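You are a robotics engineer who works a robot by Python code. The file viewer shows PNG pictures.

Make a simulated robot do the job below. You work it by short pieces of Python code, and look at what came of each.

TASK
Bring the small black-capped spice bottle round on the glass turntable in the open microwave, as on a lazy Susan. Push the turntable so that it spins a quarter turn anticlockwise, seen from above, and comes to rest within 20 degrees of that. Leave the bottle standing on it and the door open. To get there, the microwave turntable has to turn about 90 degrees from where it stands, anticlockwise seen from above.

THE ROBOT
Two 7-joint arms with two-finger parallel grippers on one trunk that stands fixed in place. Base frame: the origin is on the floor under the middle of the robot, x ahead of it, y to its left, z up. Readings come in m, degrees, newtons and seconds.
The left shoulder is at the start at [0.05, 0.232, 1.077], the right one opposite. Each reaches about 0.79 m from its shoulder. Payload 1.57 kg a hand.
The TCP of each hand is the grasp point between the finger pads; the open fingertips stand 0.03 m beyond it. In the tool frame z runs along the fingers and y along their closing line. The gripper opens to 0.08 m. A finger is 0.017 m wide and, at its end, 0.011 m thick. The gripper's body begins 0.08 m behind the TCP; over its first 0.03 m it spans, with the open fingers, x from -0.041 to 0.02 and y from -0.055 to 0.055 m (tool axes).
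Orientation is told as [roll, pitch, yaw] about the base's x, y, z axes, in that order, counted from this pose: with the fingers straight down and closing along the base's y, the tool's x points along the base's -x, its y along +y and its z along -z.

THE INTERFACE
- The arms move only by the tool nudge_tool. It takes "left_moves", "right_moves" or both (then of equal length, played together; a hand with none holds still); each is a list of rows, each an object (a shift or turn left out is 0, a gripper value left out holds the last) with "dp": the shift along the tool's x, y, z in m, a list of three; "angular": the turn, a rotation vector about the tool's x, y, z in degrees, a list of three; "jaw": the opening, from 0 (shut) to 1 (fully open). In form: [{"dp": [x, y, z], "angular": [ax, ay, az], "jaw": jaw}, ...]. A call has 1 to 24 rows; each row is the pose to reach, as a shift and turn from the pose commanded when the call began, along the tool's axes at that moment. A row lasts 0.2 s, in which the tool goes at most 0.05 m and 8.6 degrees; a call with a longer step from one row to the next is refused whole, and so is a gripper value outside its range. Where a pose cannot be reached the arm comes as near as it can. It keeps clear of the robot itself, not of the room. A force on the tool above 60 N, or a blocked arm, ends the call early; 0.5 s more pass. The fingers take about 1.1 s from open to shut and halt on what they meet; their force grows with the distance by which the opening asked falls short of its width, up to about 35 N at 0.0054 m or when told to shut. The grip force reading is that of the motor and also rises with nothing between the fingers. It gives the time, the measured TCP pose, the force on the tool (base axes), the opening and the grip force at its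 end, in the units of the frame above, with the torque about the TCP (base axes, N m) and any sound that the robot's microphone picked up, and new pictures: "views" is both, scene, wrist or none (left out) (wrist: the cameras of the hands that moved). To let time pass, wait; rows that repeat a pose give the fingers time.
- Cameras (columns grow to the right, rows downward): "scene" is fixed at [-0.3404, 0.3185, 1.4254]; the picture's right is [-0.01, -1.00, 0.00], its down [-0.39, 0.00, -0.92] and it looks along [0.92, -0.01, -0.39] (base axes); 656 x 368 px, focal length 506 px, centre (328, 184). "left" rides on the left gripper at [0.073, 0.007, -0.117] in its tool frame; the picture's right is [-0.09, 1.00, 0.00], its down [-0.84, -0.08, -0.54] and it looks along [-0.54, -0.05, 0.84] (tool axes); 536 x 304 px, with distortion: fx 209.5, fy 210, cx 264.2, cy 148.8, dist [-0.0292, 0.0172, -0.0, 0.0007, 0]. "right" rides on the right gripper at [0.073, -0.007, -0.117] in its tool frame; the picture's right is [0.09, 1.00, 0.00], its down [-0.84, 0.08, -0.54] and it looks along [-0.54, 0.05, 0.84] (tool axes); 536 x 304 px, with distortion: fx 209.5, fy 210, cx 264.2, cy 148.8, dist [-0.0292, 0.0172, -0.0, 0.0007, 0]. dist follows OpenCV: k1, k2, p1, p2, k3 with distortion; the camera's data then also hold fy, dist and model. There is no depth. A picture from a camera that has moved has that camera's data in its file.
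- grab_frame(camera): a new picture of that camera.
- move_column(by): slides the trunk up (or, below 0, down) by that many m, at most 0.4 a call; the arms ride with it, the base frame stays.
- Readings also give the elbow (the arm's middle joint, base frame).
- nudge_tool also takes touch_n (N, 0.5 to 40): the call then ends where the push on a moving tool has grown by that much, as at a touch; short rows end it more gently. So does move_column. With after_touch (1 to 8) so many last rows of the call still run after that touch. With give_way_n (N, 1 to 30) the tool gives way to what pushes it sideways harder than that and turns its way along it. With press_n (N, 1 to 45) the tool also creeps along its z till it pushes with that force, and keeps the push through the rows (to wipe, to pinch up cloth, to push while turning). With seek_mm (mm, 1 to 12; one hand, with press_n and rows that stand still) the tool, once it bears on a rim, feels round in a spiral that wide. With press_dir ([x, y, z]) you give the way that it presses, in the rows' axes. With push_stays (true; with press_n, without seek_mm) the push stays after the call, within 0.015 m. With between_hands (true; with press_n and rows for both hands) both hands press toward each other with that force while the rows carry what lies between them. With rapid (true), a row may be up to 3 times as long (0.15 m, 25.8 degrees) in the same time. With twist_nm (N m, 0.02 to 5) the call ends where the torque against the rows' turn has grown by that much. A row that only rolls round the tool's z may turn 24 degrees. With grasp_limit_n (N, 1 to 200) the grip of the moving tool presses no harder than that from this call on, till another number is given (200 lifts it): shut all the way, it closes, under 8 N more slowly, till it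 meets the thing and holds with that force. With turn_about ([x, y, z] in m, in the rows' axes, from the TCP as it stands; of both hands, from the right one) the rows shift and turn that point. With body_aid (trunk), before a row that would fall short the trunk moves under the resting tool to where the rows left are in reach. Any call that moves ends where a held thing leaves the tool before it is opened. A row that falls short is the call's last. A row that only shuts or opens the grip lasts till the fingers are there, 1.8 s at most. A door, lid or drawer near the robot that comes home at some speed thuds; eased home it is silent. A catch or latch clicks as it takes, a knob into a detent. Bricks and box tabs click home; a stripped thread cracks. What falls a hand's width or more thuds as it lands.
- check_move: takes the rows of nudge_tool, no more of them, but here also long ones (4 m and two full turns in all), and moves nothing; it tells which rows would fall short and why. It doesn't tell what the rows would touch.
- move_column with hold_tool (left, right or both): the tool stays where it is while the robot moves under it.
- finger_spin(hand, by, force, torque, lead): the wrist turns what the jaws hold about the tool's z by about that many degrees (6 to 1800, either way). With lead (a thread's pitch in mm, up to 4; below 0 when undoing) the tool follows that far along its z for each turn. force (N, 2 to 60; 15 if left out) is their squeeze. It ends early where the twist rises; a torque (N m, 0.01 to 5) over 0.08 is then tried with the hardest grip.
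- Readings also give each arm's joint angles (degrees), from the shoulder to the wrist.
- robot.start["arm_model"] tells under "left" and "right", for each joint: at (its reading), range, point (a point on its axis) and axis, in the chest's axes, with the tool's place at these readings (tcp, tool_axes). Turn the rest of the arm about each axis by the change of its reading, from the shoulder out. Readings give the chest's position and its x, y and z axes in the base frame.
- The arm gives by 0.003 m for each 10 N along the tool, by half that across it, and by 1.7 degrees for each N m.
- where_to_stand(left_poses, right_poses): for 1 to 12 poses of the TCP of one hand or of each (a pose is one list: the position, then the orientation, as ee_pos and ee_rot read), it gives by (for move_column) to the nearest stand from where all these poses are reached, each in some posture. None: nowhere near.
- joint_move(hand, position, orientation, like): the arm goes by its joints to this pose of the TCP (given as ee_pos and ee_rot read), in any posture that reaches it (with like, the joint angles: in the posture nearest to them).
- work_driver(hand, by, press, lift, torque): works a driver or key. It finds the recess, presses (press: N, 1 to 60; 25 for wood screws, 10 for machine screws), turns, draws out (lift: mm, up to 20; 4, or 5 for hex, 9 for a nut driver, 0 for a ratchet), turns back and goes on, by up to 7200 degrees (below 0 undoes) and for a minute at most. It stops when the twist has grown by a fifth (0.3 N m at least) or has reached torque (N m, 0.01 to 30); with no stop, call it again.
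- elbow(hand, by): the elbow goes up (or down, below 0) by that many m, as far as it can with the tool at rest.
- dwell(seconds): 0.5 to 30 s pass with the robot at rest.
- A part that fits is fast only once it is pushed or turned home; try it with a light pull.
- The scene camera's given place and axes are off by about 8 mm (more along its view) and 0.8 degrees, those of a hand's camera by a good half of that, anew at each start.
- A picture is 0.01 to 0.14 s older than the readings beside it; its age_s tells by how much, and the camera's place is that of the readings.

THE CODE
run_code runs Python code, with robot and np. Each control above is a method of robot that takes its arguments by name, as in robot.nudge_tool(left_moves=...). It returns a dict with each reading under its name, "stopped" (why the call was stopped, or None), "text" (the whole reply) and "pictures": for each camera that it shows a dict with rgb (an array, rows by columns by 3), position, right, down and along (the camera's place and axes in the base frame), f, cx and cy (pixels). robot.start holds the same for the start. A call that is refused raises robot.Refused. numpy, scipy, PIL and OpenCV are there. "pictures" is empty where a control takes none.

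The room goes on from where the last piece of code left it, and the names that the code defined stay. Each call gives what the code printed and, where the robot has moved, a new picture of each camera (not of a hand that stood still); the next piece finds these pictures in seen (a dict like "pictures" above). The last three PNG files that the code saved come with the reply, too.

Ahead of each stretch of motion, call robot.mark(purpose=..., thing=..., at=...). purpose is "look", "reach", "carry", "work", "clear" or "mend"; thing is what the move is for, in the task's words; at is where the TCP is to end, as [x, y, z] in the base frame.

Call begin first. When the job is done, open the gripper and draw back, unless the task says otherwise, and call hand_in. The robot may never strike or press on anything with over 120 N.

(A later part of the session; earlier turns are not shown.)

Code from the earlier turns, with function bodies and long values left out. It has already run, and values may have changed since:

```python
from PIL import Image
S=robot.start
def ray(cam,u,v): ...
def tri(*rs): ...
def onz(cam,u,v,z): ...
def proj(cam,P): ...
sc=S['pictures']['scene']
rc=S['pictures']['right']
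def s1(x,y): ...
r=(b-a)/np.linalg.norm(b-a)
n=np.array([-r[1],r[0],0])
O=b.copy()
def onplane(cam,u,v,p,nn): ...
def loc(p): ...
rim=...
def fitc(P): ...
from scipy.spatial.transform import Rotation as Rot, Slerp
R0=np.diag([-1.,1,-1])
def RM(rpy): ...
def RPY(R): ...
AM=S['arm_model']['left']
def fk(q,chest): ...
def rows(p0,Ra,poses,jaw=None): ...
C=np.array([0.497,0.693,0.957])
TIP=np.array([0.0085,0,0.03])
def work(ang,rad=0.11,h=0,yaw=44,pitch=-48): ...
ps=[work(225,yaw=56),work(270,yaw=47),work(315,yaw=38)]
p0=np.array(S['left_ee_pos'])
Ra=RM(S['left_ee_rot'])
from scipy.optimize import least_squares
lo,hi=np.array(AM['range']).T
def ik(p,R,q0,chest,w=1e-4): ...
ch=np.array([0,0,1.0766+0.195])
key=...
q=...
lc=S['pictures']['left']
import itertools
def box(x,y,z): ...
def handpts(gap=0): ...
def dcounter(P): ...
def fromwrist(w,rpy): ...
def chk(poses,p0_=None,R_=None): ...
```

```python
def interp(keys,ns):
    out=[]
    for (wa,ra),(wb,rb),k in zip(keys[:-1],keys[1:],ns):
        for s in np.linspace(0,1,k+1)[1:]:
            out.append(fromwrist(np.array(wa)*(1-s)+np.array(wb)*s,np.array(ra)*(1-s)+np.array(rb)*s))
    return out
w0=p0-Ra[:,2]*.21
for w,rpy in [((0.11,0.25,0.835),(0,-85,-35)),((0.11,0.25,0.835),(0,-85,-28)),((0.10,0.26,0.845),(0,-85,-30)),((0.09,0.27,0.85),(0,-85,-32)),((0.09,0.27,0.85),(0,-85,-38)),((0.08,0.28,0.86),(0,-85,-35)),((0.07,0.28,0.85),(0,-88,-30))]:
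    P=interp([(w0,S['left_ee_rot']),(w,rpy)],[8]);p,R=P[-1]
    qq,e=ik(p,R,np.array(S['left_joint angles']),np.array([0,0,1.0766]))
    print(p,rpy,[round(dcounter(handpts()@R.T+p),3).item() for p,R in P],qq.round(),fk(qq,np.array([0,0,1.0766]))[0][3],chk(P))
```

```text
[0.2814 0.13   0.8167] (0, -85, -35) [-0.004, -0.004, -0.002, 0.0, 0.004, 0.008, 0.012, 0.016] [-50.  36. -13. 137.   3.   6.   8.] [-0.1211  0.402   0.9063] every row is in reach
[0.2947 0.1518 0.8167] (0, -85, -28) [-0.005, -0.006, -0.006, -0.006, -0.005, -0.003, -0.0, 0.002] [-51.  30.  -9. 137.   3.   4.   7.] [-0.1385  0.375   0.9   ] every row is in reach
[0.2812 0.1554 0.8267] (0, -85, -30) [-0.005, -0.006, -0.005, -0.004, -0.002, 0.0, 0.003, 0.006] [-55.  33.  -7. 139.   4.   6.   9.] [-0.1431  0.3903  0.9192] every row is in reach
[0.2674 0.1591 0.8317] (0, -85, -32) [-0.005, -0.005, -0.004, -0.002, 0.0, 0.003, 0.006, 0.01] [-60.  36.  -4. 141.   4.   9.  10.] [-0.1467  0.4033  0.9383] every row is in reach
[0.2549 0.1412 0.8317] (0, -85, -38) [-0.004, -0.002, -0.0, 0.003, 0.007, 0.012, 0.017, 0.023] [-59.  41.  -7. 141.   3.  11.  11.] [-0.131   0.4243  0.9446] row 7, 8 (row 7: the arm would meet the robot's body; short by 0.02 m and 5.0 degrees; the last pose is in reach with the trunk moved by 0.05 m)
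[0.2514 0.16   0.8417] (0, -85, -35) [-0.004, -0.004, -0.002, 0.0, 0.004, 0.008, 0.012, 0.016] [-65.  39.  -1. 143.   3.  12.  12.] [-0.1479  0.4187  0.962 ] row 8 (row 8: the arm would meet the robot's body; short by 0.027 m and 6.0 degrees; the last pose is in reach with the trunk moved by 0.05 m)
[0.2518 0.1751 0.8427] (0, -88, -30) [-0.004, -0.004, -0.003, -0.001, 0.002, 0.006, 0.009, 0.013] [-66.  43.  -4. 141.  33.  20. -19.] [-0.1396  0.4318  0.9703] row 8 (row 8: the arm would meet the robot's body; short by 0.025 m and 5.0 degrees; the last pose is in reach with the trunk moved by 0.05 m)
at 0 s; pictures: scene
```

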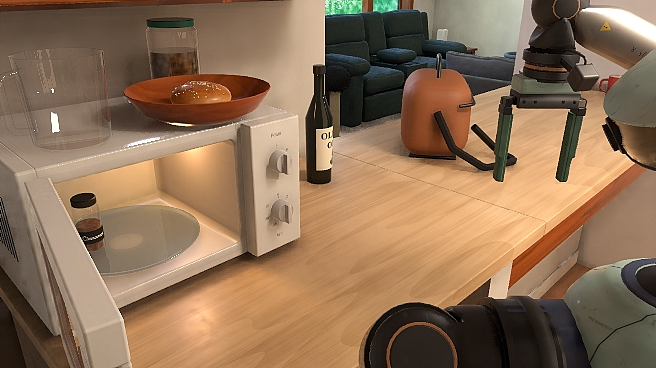

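```python
DOOR=(np.array([-0.311,-0.015]),np.array([-0.369,-0.375]))
def ddoor(p):
    l=loc(p);a_,b_=DOOR;t=np.clip((l[:2]-a_)@(b_-a_)/((b_-a_)@(b_-a_)),0,1)
    return np.hypot(np.linalg.norm(l[:2]-a_-t*(b_-a_)),max(0,l[2]-1.18))
def armpts(P): return np.vstack([np.linspace(P[1],P[3],10),np.linspace(P[3],P[4],4),np.linspace(P[4],P[5],8)])
def sim(P,q,ch,every=1):
    for i,(p,R) in enumerate(P):
        q,e=ik(p,R,q,ch);J=fk(q,ch)[0];A=armpts(J)
        if i%every==0 or i==len(P)-1: print(i,q.round(),round(e,3),'elb',J[3].round(3),'hand-counter %.3f armaxis-counter %.3f armaxis-door %.3f'%(dcounter(handpts()@R.T+p),dcounter(A),min(ddoor(x) for x in A)))
    return q
for w,rpy in [((0.115,0.235,0.83),(0,-85,-36)),((0.115,0.235,0.83),(0,-85,-39)),((0.11,0.24,0.83),(0,-85,-36)),((0.12,0.23,0.83),(0,-85,-38)),((0.125,0.225,0.825),(0,-88,-38)),((0.12,0.225,0.82),(0,-88,-36))]:
    P=interp([(w0,S['left_ee_rot']),(w,rpy)],[8]);p,R=P[-1]
    qq,e=ik(p,R,np.array(S['left_joint angles']),np.array([0,0,1.0766]))
    print(p,rpy,round(dcounter(handpts()@R.T+p),3),qq.round(),fk(qq,np.array([0,0,1.0766]))[0][3],chk(P))
P=interp([((0.12,0.225,0.82+.195),(0,-88,-36)),((0.15,0.235,1.05),(0,-86,-15)),((0.21,0.33,1.12),(0,-65,35)),((0.25,0.43,1.15),(0,-52,50))],[4,7,4])
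sim(P,qq,ch)
```

```text
[0.2842 0.112  0.8117] (0, -85, -36) 0.025 [-46.  35. -17. 136.   3.   4.   7.] [-0.1137  0.3944  0.8923] row 8 (row 8: the arm would meet the robot's body; short by 0.011 m and 3.0 degrees; the last pose is in reach with the trunk moved by 0.05 m)
[0.2776 0.1033 0.8117] (0, -85, -39) 0.032 [-45.  37. -19. 136.   3.   4.   7.] [-0.105   0.4053  0.8947] row 8 (row 8: the arm would meet the robot's body; short by 0.018 m and 5.0 degrees; the last pose is in reach with the trunk moved by 0.05 m)
[0.2792 0.117  0.8117] (0, -85, -36) 0.025 [-48.  35. -16. 136.   3.   5.   7.] [-0.118   0.3976  0.8991] row 8 (row 8: the arm would meet the robot's body; short by 0.007 m and 2.0 degrees; the last pose is in reach with the trunk moved by 0.05 m)
[0.2849 0.1012 0.8117] (0, -85, -38) 0.03 [-43.  36. -19. 136.   3.   3.   7.] [-0.1035  0.3984  0.8872] row 8 (row 8: the arm would meet the robot's body; short by 0.022 m and 6.0 degrees; the last pose is in reach with the trunk moved by 0.05 m)
[0.2904 0.0958 0.8177] (0, -88, -38) 0.03 [-42.  34. -21. 134.   2.   5.   7.] [-0.0998  0.3926  0.8794] row 8 (row 8: the arm would meet the robot's body; short by 0.021 m and 6.0 degrees; the last pose is in reach with the trunk moved by 0.05 m)
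[0.2898 0.1016 0.8127] (0, -88, -36) 0.029 [-43.  32. -19. 133.   1.   6.   7.] [-0.1095  0.384   0.8802] row 8 (row 8: the arm would meet the robot's body; short by 0.01 m and 3.0 degrees; the last pose is in reach with the trunk moved by 0.05 m)
0 [-44.  28. -16. 135.   2.   3.   7.] 0.0 elb [-0.117  0.368  1.07 ] hand-counter 0.042 armaxis-counter 0.155 armaxis-door 0.141
1 [-44.  24. -12. 136.   2.  -1.   7.] 0.0 elb [-0.122  0.35   1.063] hand-counter 0.034 armaxis-counter 0.157 armaxis-door 0.156
2 [-43.  20.  -9. 137.   1.  -5.   7.] 0.0 elb [-0.125  0.331  1.056] hand-counter 0.033 armaxis-counter 0.161 armaxis-door 0.171
3 [-42.  16.  -6. 138.   1.  -8.   7.] 0.0 elb [-0.125  0.311  1.048] hand-counter 0.040 armaxis-counter 0.165 armaxis-door 0.185
4 [-41.  12.  -1. 139.   1. -15.   8.] 0.0 elb [-0.123  0.295  1.041] hand-counter 0.044 armaxis-counter 0.167 armaxis-door 0.193
5 [-39.   9.   4. 140.   0. -22.  10.] 0.0 elb [-0.115  0.281  1.032] hand-counter 0.049 armaxis-counter 0.171 armaxis-door 0.198
6 [-36.   7.   9. 141.  -1. -29.  12.] 0.0 elb [-0.104  0.269  1.023] hand-counter 0.055 armaxis-counter 0.174 armaxis-door 0.202
7 [-32.   5.  13. 141.  -2. -37.  13.] 0.0 elb [-0.089  0.26   1.013] hand-counter 0.060 armaxis-counter 0.174 armaxis-door 0.204
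8 [-28.   3.  18. 140.  -3. -44.  15.] 0.0 elb [-0.072  0.255  1.004] hand-counter 0.067 armaxis-counter 0.171 armaxis-door 0.205
9 [-24.   3.  22. 140.  -5. -52.  17.] 0.0 elb [-0.052  0.253  0.996] hand-counter 0.073 armaxis-counter 0.166 armaxis-door 0.206
10 [-20.   2.  25. 139.  -7. -59.  18.] 0.0 elb [-0.032  0.253  0.989] hand-counter 0.080 armaxis-counter 0.159 armaxis-door 0.206
11 [-16.   6.  29. 136.  -5. -65.  19.] 0.0 elb [-0.014  0.271  0.986] hand-counter 0.084 armaxis-counter 0.145 armaxis-door 0.192
12 [-12.   9.  33. 133.  -2. -70.  19.] 0.0 elb [0.004 0.289 0.986] hand-counter 0.089 armaxis-counter 0.133 armaxis-door 0.180
13 [ -9.  12.  36. 129.  -1. -75.  19.] 0.0 elb [0.022 0.305 0.987] hand-counter 0.093 armaxis-counter 0.126 armaxis-door 0.171
14 [ -5.  15.  38. 124.   0. -79.  19.] 0.0 elb [0.039 0.322 0.991] hand-counter 0.090 armaxis-counter 0.120 armaxis-door 0.163
at 0 s; pictures: scene
```

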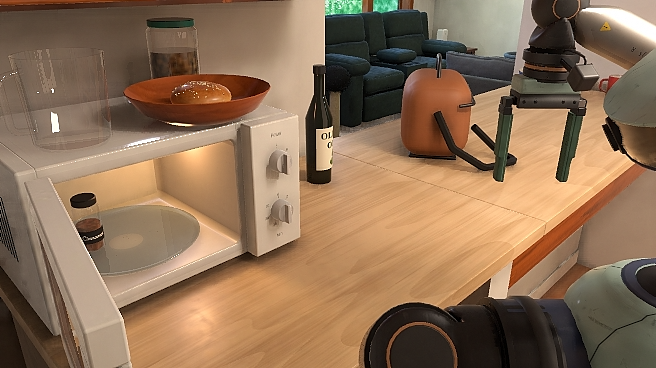

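```python
for yw in (-35,-34,-33,-32):
    P=interp([(w0,S['left_ee_rot']),((0.127,0.22,0.815),(-2,-60,-24)),((0.112,0.238,0.825),(0,-87,yw))],[4,5])
    t=chk(P);print(yw,t,[round(dcounter(handpts()@R.T+p),3).item() for p,R in P])
    if t.startswith('every'): break
assert t.startswith('every')
robot.mark(purpose='reach',thing='microwave turntable',at=P[-1][0].tolist())
res=robot.nudge_tool(left_moves=rows(p0,Ra,P,[.8,.6,.4,.2,0,0,0,0,0]),views='both')
print(res['text'])
g=robot.grab_frame(camera='right');print(g.keys())
rc1=g['pictures']['right']
Image.fromarray(rc1['rgb']).resize((1608,912),Image.LANCZOS).save('r0.png')
```

```text
-35 every row is in reach [-0.002, 0.0, 0.003, 0.007, 0.01, 0.013, 0.016, 0.02, 0.023]
clock: 2.5
left_ee_pos: [0.285, 0.1179, 0.8121]
left_ee_rot: [0.1, -87.1, -35.3]
left_ft_force: [-0.3, 0.6, -0.6]
left_moment: [0.02, -0.07, -0.04]
left_finger_gap: 0.0001
left_grasp_force: 27.0
left_joint angles: [-46.7, 34.8, -16.6, 134.4, 10.7, 7.7, -0.9]
left_elbow: [-0.1142, 0.3931, 0.8974]
right_ee_pos: [0.3466, 0.0202, 1.1728]
right_ee_rot: [0.1, 0.1, 0.0]
right_ft_force: [-0.5, 0.8, 0.7]
right_moment: [0.0, 0.0, -0.02]
right_finger_gap: 0.08
right_grasp_force: 0.0
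right_joint angles: [125.2, 2.8, -74.0, 71.1, -59.2, 115.2, -99.6]
right_elbow: [0.2862, -0.227, 1.2507]
left joints allow a turn about the tool's z of: [180.0, -100.0]
trunk travel left (down, up): [-0.245, 0.198]
chest position: [-0.0004, 0.0004, 1.0766]
chest axes: [[1.0, 0.0, 0.0], [0.0, 1.0, 0.0], [0.0, 0.0, 1.0]]
dict_keys(['stopped', 'text', 'taken', 'pictures'])
at 2 s; pictures: scene, left, r0.png
```

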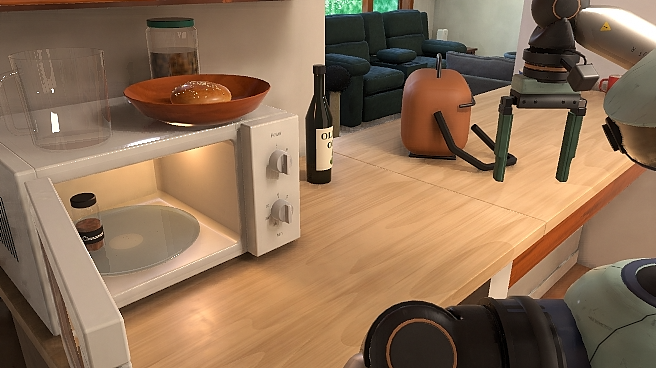

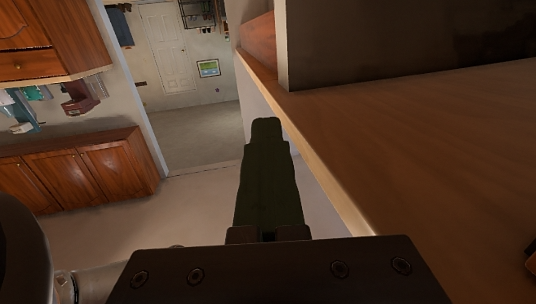

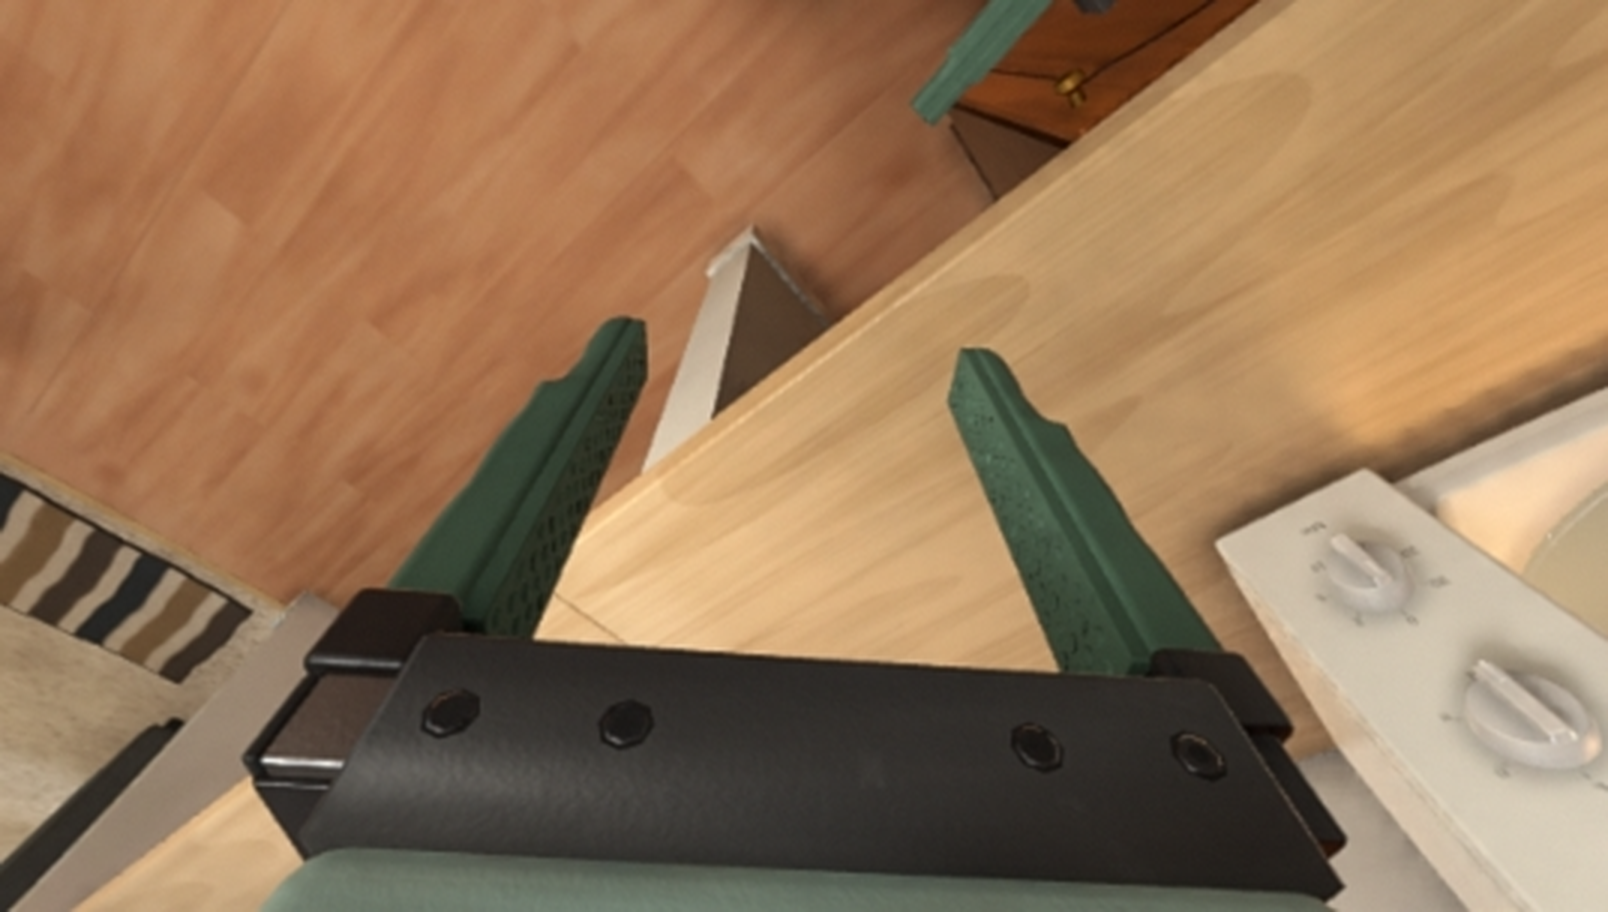

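```python
lc1=res['pictures']['left']
def plane(cam,a,b):
    o,d1=ray(cam,*a);_,d2=ray(cam,*b);nn=np.cross(d1,d2);return o,nn/np.linalg.norm(nn)
top=plane(rc1,(590/3,538/3),(1295/3,0));bot=plane(rc1,(590/3,515/3),(1258/3,0))
for nm,px,pl in [('bot',(378,235),bot),('bot',(300,133),bot),('top',(352,236),top),('top',(300,155),top)]:
    p=onplane(lc1,*px,*pl);print(nm,p,p[0]+p[1])
H=handpts()@RM(res['left_ee_rot']).T+res['left_ee_pos'];print((H[:,0]+H[:,1]).max())
J=fk(np.array(res['left_joint angles']),np.array(res['chest position']))[0];print(J,min(ddoor(x) for x in armpts(J)))
```

```text
bot [0.3026 0.1926 0.8734] 0.4951547806382046
bot [0.4236 0.0723 0.8752] 0.49588220393463456
top [0.3216 0.1742 0.9083] 0.4957649603346934
top [0.4252 0.0712 0.9122] 0.4963513104717616
0.46359560374114256
[[ 0.0496  0.1681  1.0766]
 [ 0.0496  0.2325  1.0766]
 [-0.0032  0.2829  1.0268]
 [-0.1156  0.3959  0.8946]
 [-0.0434  0.3491  0.8584]
 [ 0.1121  0.2391  0.8227]
 [ 0.1571  0.2076  0.8199]] 0.11853387474591291
at 2 s; pictures: none, as the robot has not moved
```

```python
robot.mark(purpose='reach',thing='microwave turntable',at=(np.array(res['left_ee_pos'])+[0,0,.195]).tolist())
res=robot.move_column(by=0.195);print(res['text'])
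```

```text
clock: 5.4
left_ee_pos: [0.2859, 0.1198, 1.0068]
left_ee_rot: [0.3, -87.1, -35.4]
left_ft_force: [0.5, -1.0, 1.0]
left_moment: [-0.01, -0.01, 0.01]
left_finger_gap: 0.0001
left_grasp_force: 27.9
left_joint angles: [-46.5, 34.9, -16.7, 134.2, 11.3, 7.8, -1.5]
left_elbow: [-0.1155, 0.395, 1.0882]
right_ee_pos: [0.3469, 0.0205, 1.366]
right_ee_rot: [0.1, 0.1, 0.0]
right_ft_force: [0.3, 0.2, -0.2]
right_moment: [-0.01, -0.02, 0.02]
right_finger_gap: 0.08
right_grasp_force: 0.0
right_joint angles: [125.1, 2.9, -73.8, 71.3, -59.3, 115.2, -99.4]
right_elbow: [0.2892, -0.2268, 1.4441]
trunk travel left (down, up): [-0.44, 0.003]
chest position: [0.0004, -0.0001, 1.2714]
chest axes: [[1.0, 0.0, 0.0], [0.0, 1.0, -0.0001], [0.0, 0.0001, 1.0]]
at 5 s; pictures: scene, right, left
```

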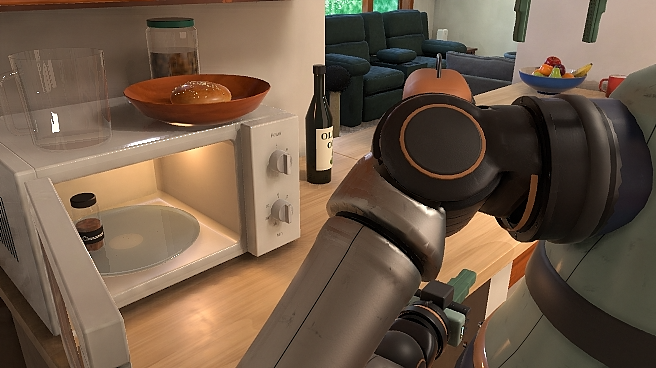

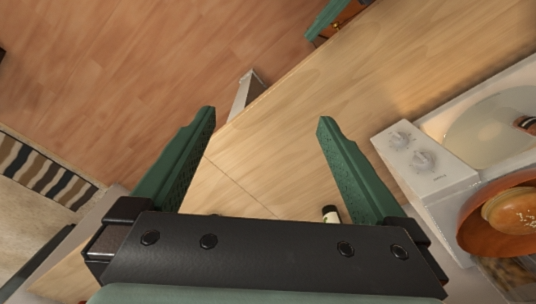

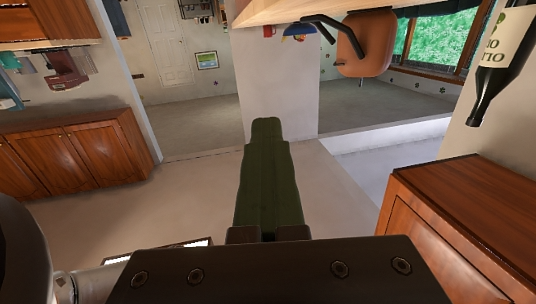

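```python
def avg(cam,k=6):
    fs=[robot.grab_frame(camera=cam)['pictures'][cam] for _ in range(k)]
    o=dict(fs[0]);o['rgb']=np.mean([f['rgb'] for f in fs],0).round().astype(np.uint8);return o
rc2=avg('right');sc2=avg('scene')
Image.fromarray(rc2['rgb']).crop((360,40,536,200)).resize((1408,1280),Image.LANCZOS).save('r0.png')
Image.fromarray(sc2['rgb']).crop((50,180,210,290)).resize((1600,1100),Image.LANCZOS).save('s1.png')
pc,Rc=P[-1][0]+[0,0,.195],P[-1][1]
ch=np.array(res['chest position']);q=np.array(res['left_joint angles'])
wc=pc-Rc[:,2]*.21
pe,Re=work(225,h=0.03,yaw=56);print(pe,pe-Re[:,2]*.21)
P=interp([(wc,(0,-87,-35)),((0.115,0.255,1.04),(0,-92,-24)),((0.14,0.28,1.06),(0,-87,3)),((0.19,0.34,1.105),(0,-71,33)),((0.235,0.42,1.15),(0,-56,50))],[3,4,5,4])
sim(P,q,ch);print(chk(P,pc,Rc));print(loc(P[-1][0]))
```

```text
[0.3777 0.6813 1.0134] [0.2905 0.5519 1.1539]
0 [-49.  32. -13. 136.  12.   8.  -2.] 0.0 elb [-0.126  0.386  1.092] hand-counter 0.044 armaxis-counter 0.156 armaxis-door 0.129
1 [-50.  30.  -9. 138.  13.   8.  -1.] 0.0 elb [-0.135  0.377  1.093] hand-counter 0.041 armaxis-counter 0.159 armaxis-door 0.138
2 [-52.  28.  -6. 139.  13.   9.  -1.] 0.0 elb [-0.143  0.366  1.093] hand-counter 0.044 armaxis-counter 0.161 armaxis-door 0.147
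3 [-51.  22.  -1. 139.  14.   5.  -1.] 0.0 elb [-0.15   0.342  1.084] hand-counter 0.043 armaxis-counter 0.161 armaxis-door 0.162
4 [-50.  16.   3. 140.  14.   0.  -1.] 0.0 elb [-0.153  0.315  1.074] hand-counter 0.046 armaxis-counter 0.161 armaxis-door 0.178
5 [-48.  10.   7. 140.  13.  -4.  -1.] 0.0 elb [-0.151  0.288  1.063] hand-counter 0.049 armaxis-counter 0.162 armaxis-door 0.191
6 [-45.   5.  11. 140.  12.  -9.  -1.] 0.0 elb [-0.145  0.26   1.052] hand-counter 0.051 armaxis-counter 0.164 armaxis-door 0.204
7 [-41.   1.  16. 141.  11. -16.   0.] 0.0 elb [-0.13   0.244  1.038] hand-counter 0.055 armaxis-counter 0.168 armaxis-door 0.208
8 [-37.  -2.  20. 140.   9. -24.   2.] 0.0 elb [-0.111  0.231  1.024] hand-counter 0.058 armaxis-counter 0.172 armaxis-door 0.211
9 [-32.  -3.  24. 140.   7. -32.   3.] 0.0 elb [-0.089  0.222  1.011] hand-counter 0.062 armaxis-counter 0.172 armaxis-door 0.213
10 [-27.  -5.  28. 139.   4. -39.   5.] 0.0 elb [-0.066  0.218  1.   ] hand-counter 0.067 armaxis-counter 0.169 armaxis-door 0.215
11 [-21.  -5.  31. 139.   1. -47.   7.] 0.0 elb [-0.042  0.217  0.991] hand-counter 0.072 armaxis-counter 0.164 armaxis-door 0.217
12 [-17.  -2.  35. 137.   0. -55.   8.] 0.0 elb [-0.018  0.233  0.984] hand-counter 0.078 armaxis-counter 0.153 armaxis-door 0.209
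13 [-12.   1.  38. 134.  -0. -62.  10.] 0.0 elb [0.005 0.251 0.98 ] hand-counter 0.086 armaxis-counter 0.140 armaxis-door 0.202
14 [ -8.   4.  40. 131.  -1. -69.  11.] 0.0 elb [0.027 0.268 0.979] hand-counter 0.094 armaxis-counter 0.129 armaxis-door 0.197
15 [ -3.   8.  42. 128.  -2. -75.  12.] 0.0 elb [0.048 0.285 0.981] hand-counter 0.102 armaxis-counter 0.121 armaxis-door 0.191
every row is in reach
[-0.17   -0.0562  1.0326]
at 5 s; pictures: scene, r0.png, s1.png
```

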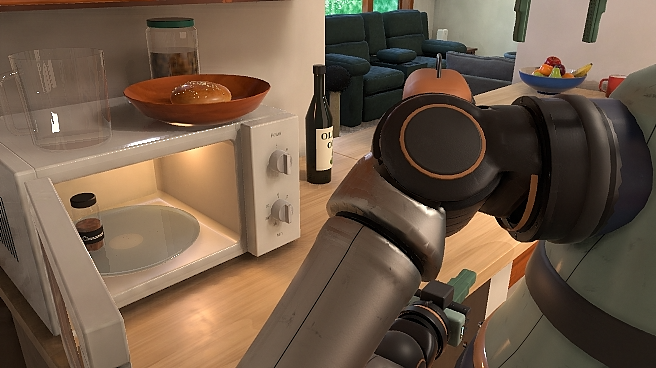

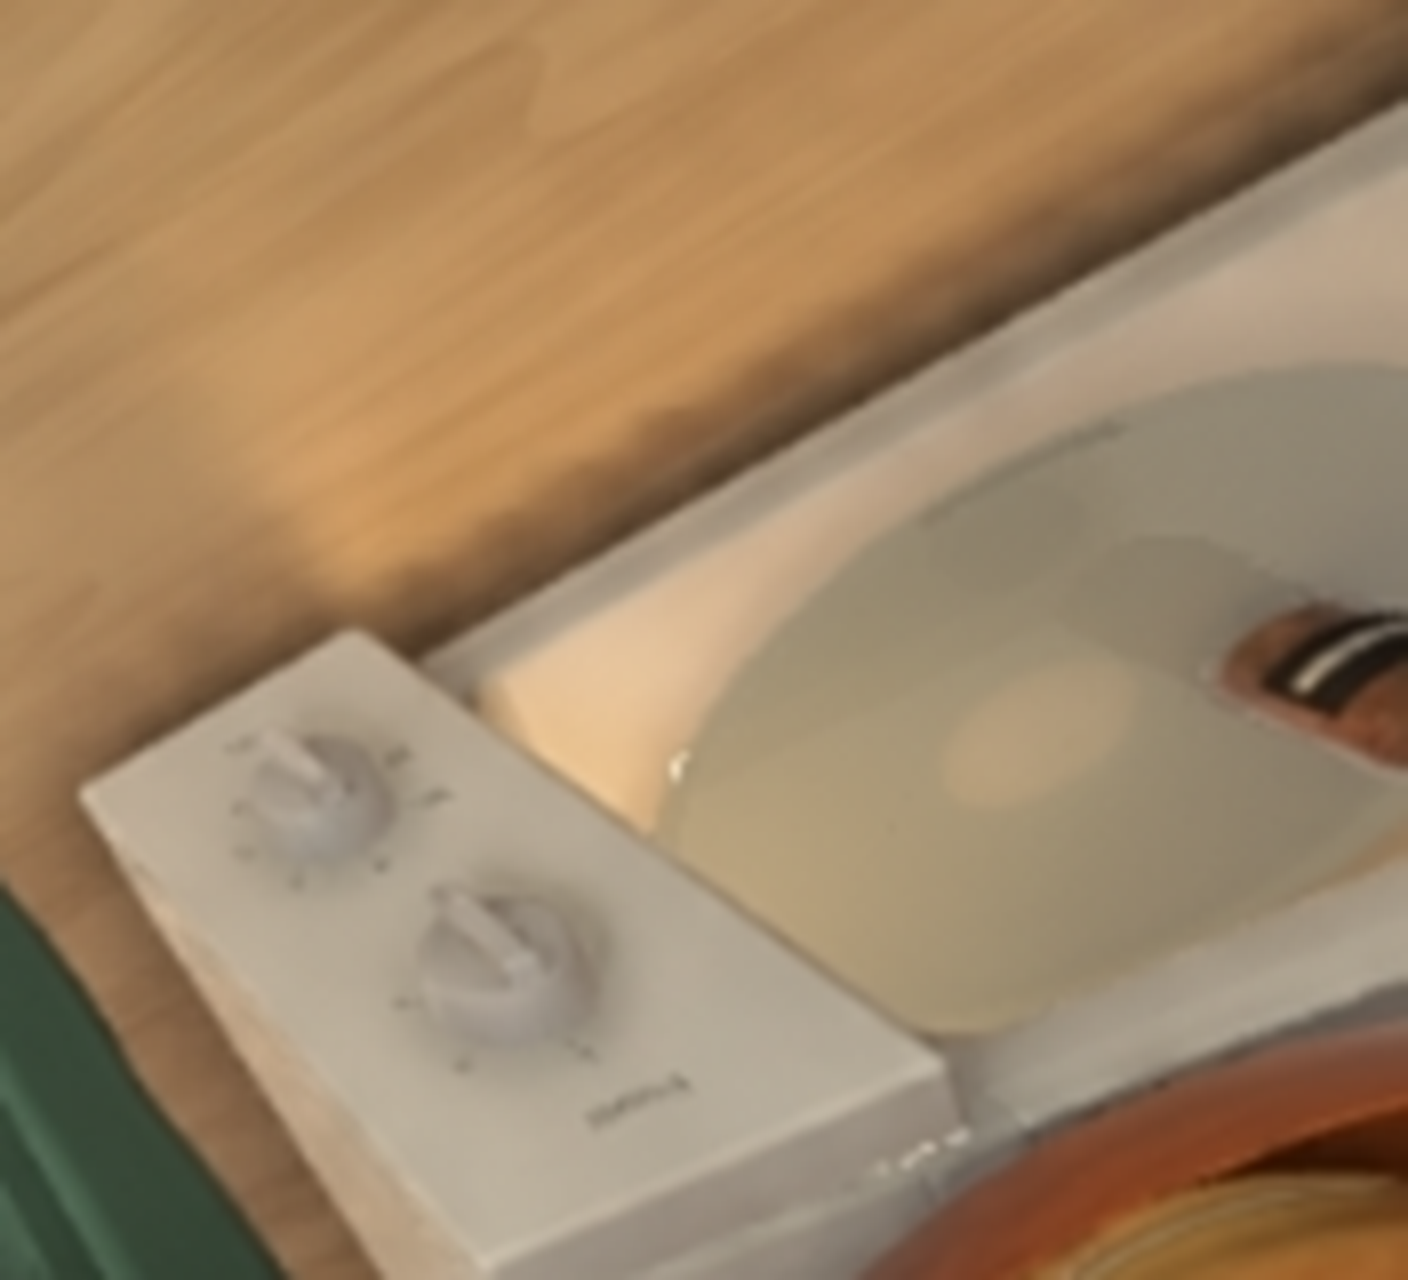

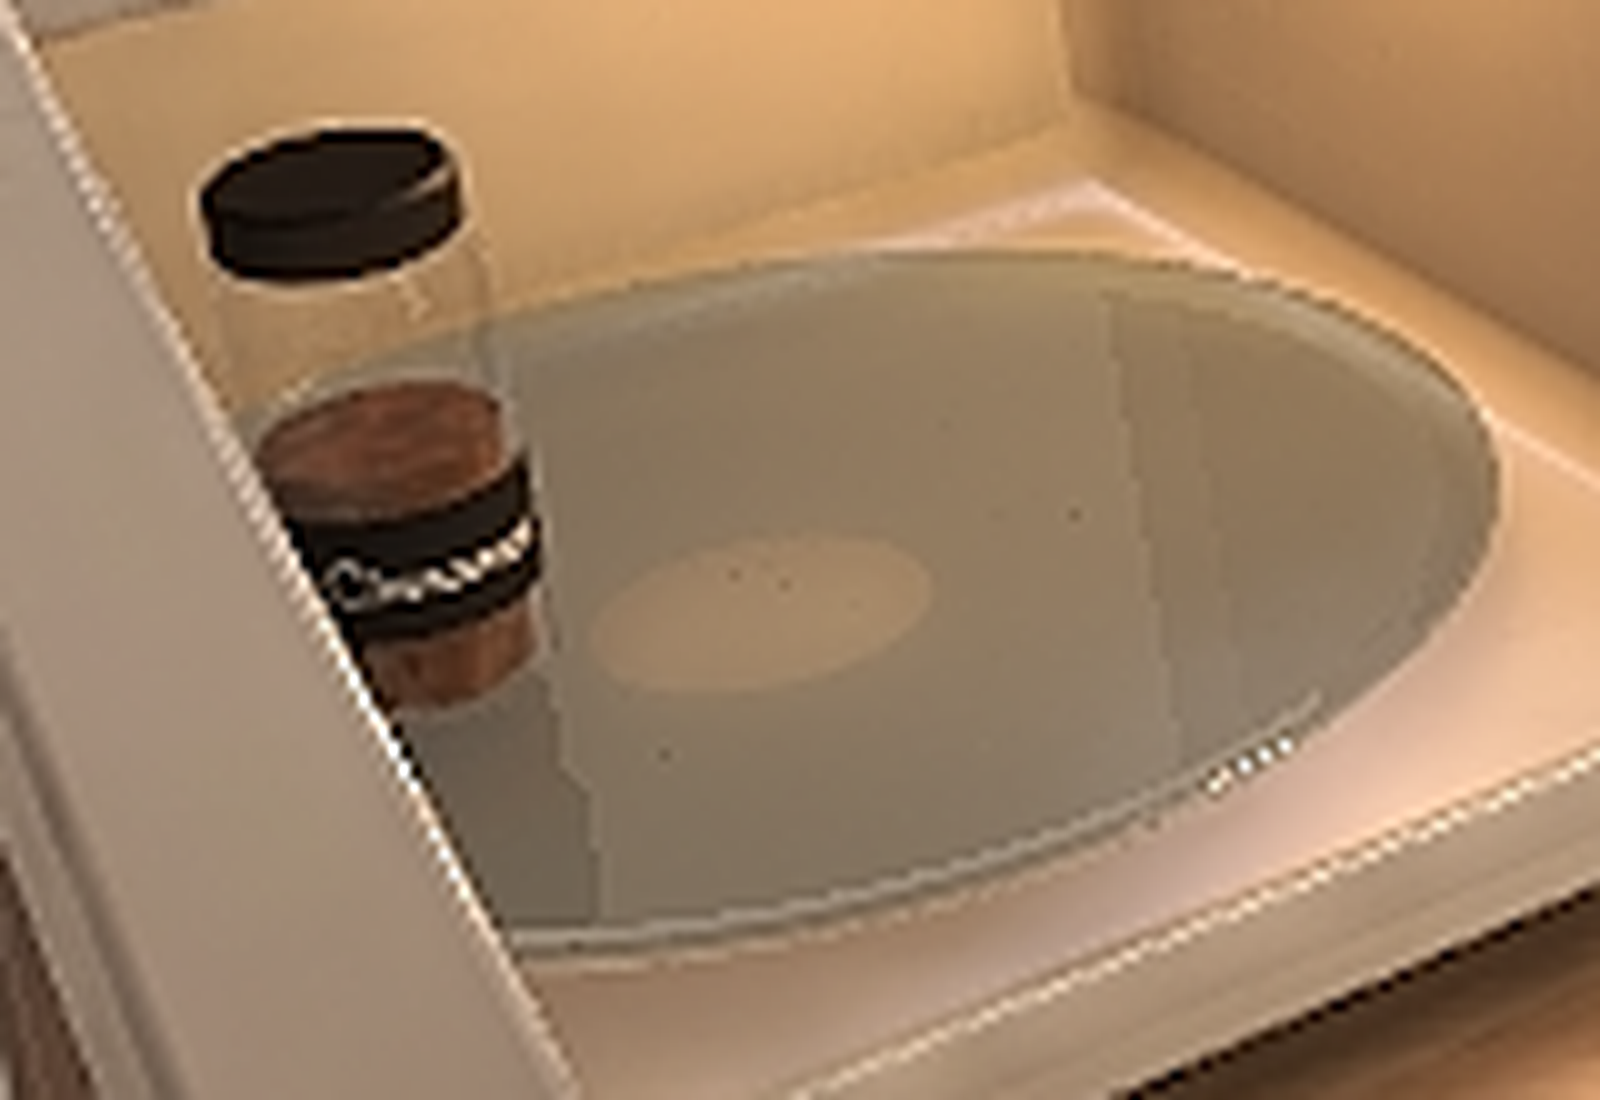

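```python
print('hub',tri(ray(sc2,50+76.3,180+61.5),ray(rc2,360+1040/8,40+735/8)))
print('pBL',tri(ray(sc2,257.4,256.8),ray(rc2,360+352/8,40+626/8),ray(rc,454.7,156)))
P1=P[:12]
robot.mark(purpose='reach',thing='microwave turntable',at=P1[-1][0].tolist())
res=robot.nudge_tool(left_moves=rows(pc,Rc,P1),views='both');print(res['text'])
pc,Rc=P1[-1];print(pc,RPY(Rc))
```

```text
hub (array([0.4996, 0.6962, 0.9484]), [0.0003, 0.0003])
pBL (array([0.4914, 0.4489, 0.9198]), [0.0012, 0.0008, 0.001])
clock: 8.3
left_ee_pos: [0.3578, 0.4509, 1.0342]
left_ee_rot: [-0.2, -71.0, 32.9]
left_ft_force: [0.7, 0.2, 0.4]
left_moment: [-0.01, 0.0, 0.0]
left_finger_gap: 0.0001
left_grasp_force: 27.2
left_joint angles: [-23.4, -1.1, 29.7, 137.7, -1.5, -46.1, 12.5]
left_elbow: [-0.0508, 0.2381, 0.9951]
right_ee_pos: [0.3469, 0.0208, 1.3661]
right_ee_rot: [0.1, 0.1, 0.0]
right_ft_force: [-0.5, 1.0, -0.1]
right_moment: [0.02, -0.03, 0.01]
right_finger_gap: 0.08
right_grasp_force: 0.0
right_joint angles: [125.1, 2.8, -73.8, 71.2, -59.3, 115.2, -99.4]
right_elbow: [0.288, -0.2273, 1.4472]
left joints allow a turn about the tool's z of: [280.0, 0.0]
trunk travel left (down, up): [-0.44, 0.003]
chest position: [0.0003, -0.0002, 1.2715]
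chest axes: [[1.0, 0.0, 0.0001], [0.0, 1.0, 0.0], [-0.0001, 0.0, 1.0]]
[0.3565 0.4481 1.0366] [  0. -71.  33.]
at 8 s; pictures: scene, left
```

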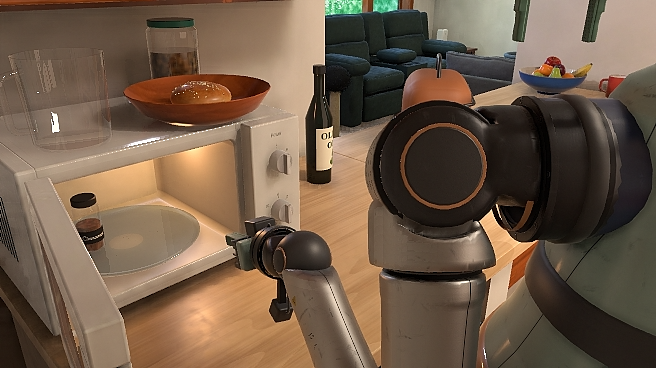

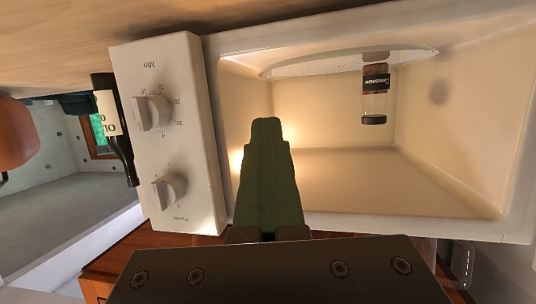

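```python
lc2=avg('left')
Image.fromarray(lc2['rgb']).crop((186,0,536,260)).resize((1400,1040),Image.LANCZOS).save('l0.png')
Image.fromarray(lc2['rgb']).crop((250,20,450,140)).resize((1600,960),Image.LANCZOS).save('l1.png')
print(lc2['position'],loc(lc2['position']))
```

```text
[0.2414 0.3837 1.0029] [-0.121  -0.2499  1.0029]
at 8 s; pictures: l0.png, l1.png
```

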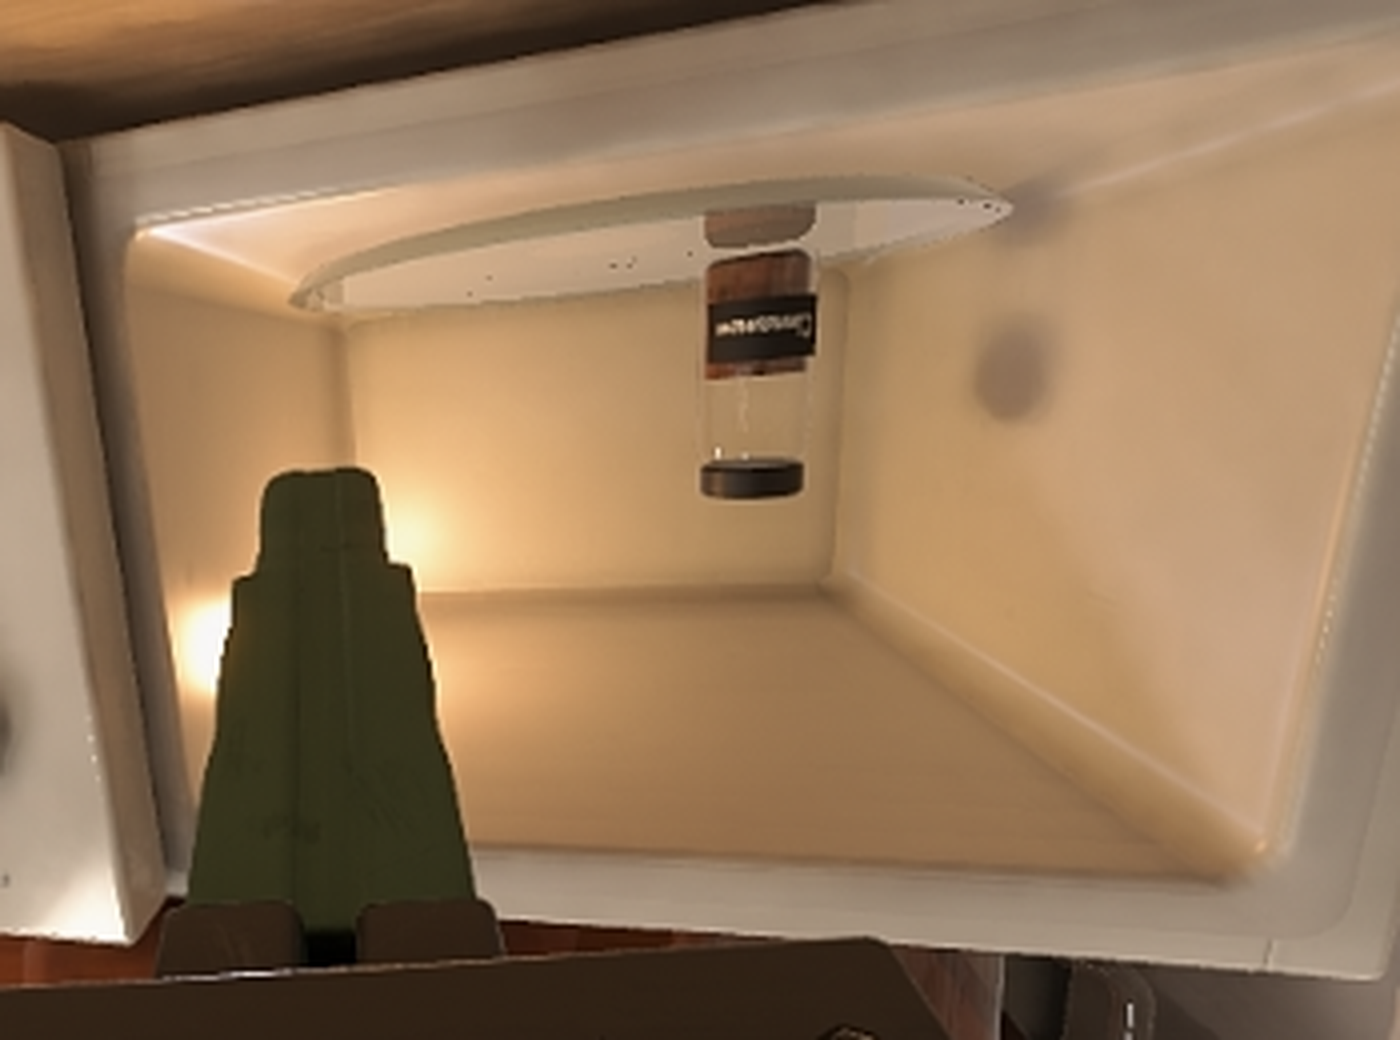

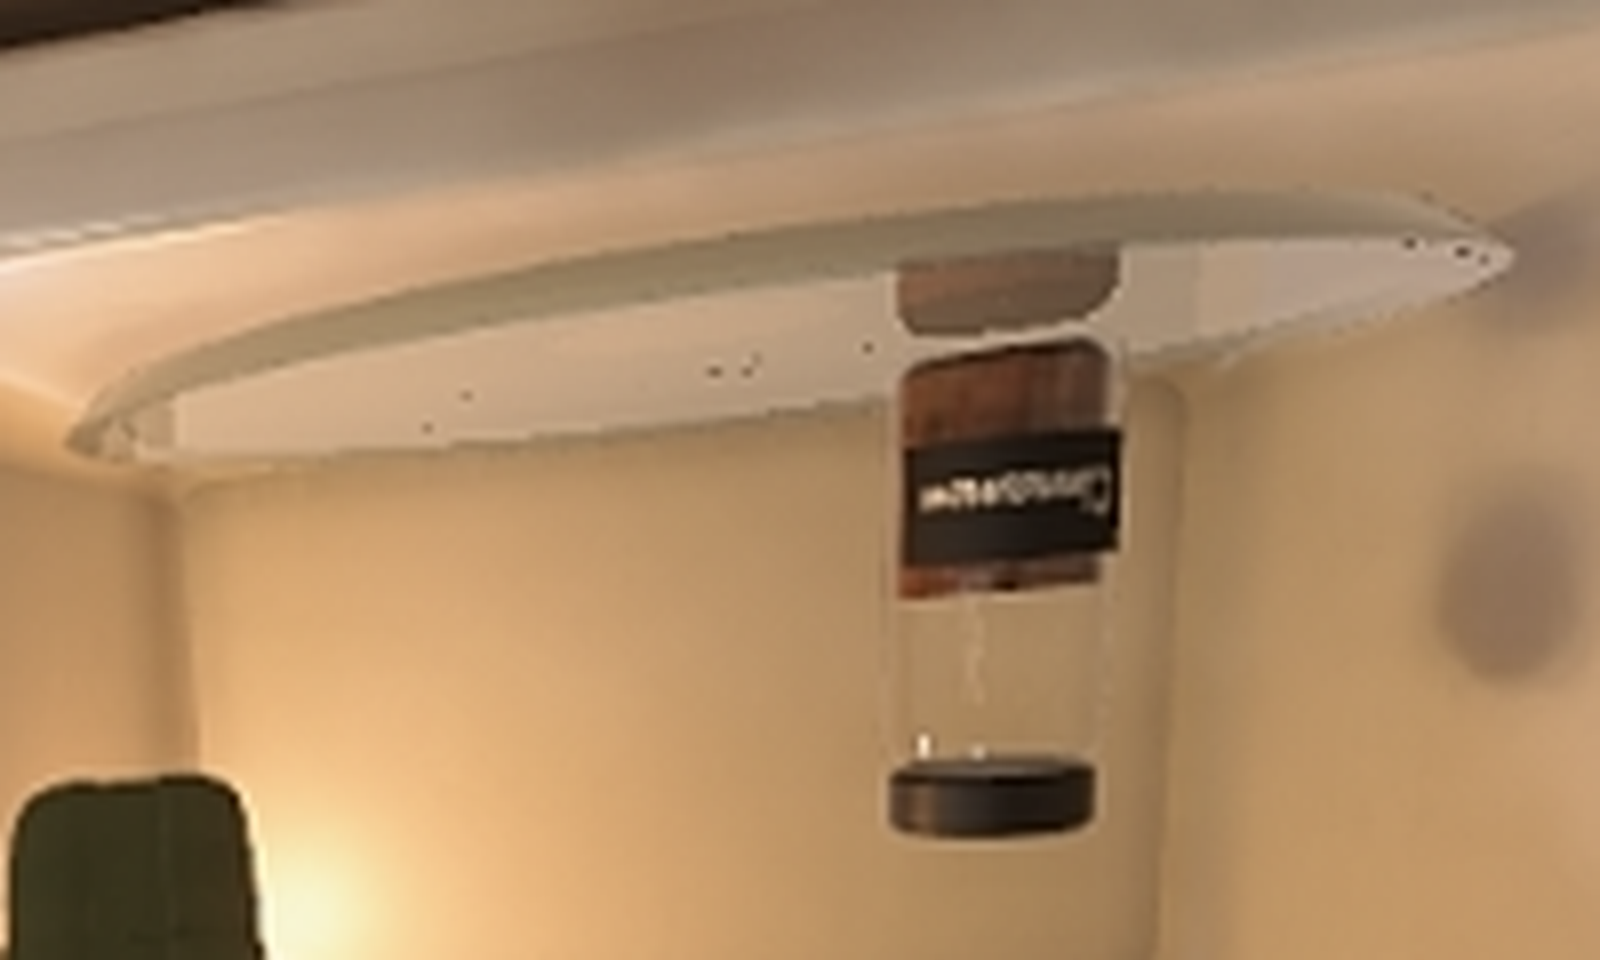

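```python
sA=lambda x,y:(50+x/10,180+y/10)
lA=lambda x,y:(250+x/8,20+y/8)
lB=lambda x,y:(186+x/4,y/4)
for nm,a_,b_ in [('cap',sA(333,205),lA(992,797)),('sp1',sA(1076,514),lA(466,396)),('sp2',sA(736,573),lA(748,372)),('sp3',sA(786,583),lA(714,372)),('sp4',sA(665,754),lA(868,348)),('sp5',sA(945,425),lA(428,428)),('topseam',s1(180,255),lB(1268,968)),('topLL',s1(80,270),lB(1385,978)),('floorR',s1(1185,610),lB(145,228)),('pBL',(257.4,256.8),lB(5,122)),('pTL',s1(1253,35),lB(130,943))]:
    p,e=tri(ray(sc2,*a_),ray(lc2,*b_));print(nm,p,loc(p),e)
for nm,px in [('left edge',(1400,370)),('left edge',(1280,800)),('top',(1200,880)),('top',(600,850)),('floor',(1000,110)),('right',(135,400))]:
    print(nm,loc(onplane(lc2,*lB(*px),O,n)))
rim2=[(660,820),(700,740),(780,635),(900,520),(1050,435),(1200,380),(1350,360)]
for z in (.955,.96,.965):
    Pp=np.array([onz(sc,*s1(*q_),z) for q_ in rim]+[onz(rc2,360+x/8,40+y/8,z) for x,y in rim2]);c,R_,e=fitc(Pp);print(z,c,R_,e.std(),loc(np.r_[c,z]))
for px in [(65,442),(1515,255)]:
    o,d=ray(lc2,*lA(*px));t=(C-o)@d;p=o+t*d;print('tangent',loc(p),np.linalg.norm((p-C)[:2]))
print('tip',proj(lc2,np.array(res['left_ee_pos'])+RM(res['left_ee_rot'])@TIP),lB(320,468))
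```

```text
cap [0.4587 0.7378 1.0552] [-0.2252  0.1523  1.0552] [0.0022, 0.0022]
sp1 [0.5146 0.6386 0.9629] [-0.1149  0.1237  0.9629] [0.0015, 0.0015]
sp2 [0.4909 0.6954 0.9627] [-0.1723  0.146   0.9627] [0.0006, 0.0006]
sp3 [0.4906 0.6855 0.9619] [-0.1654  0.139   0.9619] [0.0017, 0.0017]
sp4 [0.4516 0.6907 0.9572] [-0.1962  0.1145  0.9572] [0.0096, 0.0096]
sp5 [0.5656 0.6778 0.9598] [-0.1078  0.1876  0.9598] [0.006, 0.006]
topseam [0.2835 0.7005 1.1789] [-0.3199  0.0004  1.1789] [0.0011, 0.0011]
topLL [0.268  0.7184 1.1802] [-0.3435  0.0015  1.1802] [0.0002, 0.0002]
floorR [0.4944 0.484  0.9504] [-0.0177  0.0019  0.9504] [0.0016, 0.0016]
pBL [0.4747 0.4435 0.9299] [-0.0022 -0.0404  0.9299] [0.0023, 0.0023]
pTL [0.4898 0.4447 1.176 ] [ 0.0075 -0.0287  1.176 ] [0.0009, 0.0009]
left edge [-0.3187  0.      1.0202]
left edge [-0.3144  0.      1.1288]
top [-0.301  -0.      1.1535]
top [-0.1444  0.      1.1515]
floor [-0.2358  0.      0.9524]
right [-0.0065  0.      1.0007]
0.955 [0.5074 0.7018] 0.13879041280930568 0.003089379526750106 [-0.1655  0.1625  0.955 ]
0.96 [0.5    0.6961] 0.13624206537238703 0.0016024009852105576 [-0.1665  0.1531  0.96  ]
0.965 [0.4925 0.6903] 0.13377446457823067 0.0014589719927196269 [-0.1676  0.1437  0.965 ]
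tangent [-0.03    0.1157  0.9647] 0.1403107844545042
tangent [-0.2851  0.0927  0.9638] 0.13135482421455708
tip [[263.4904 116.2117]] (266.0, 117.0)
at 8 s; pictures: none, as the robot has not moved
```

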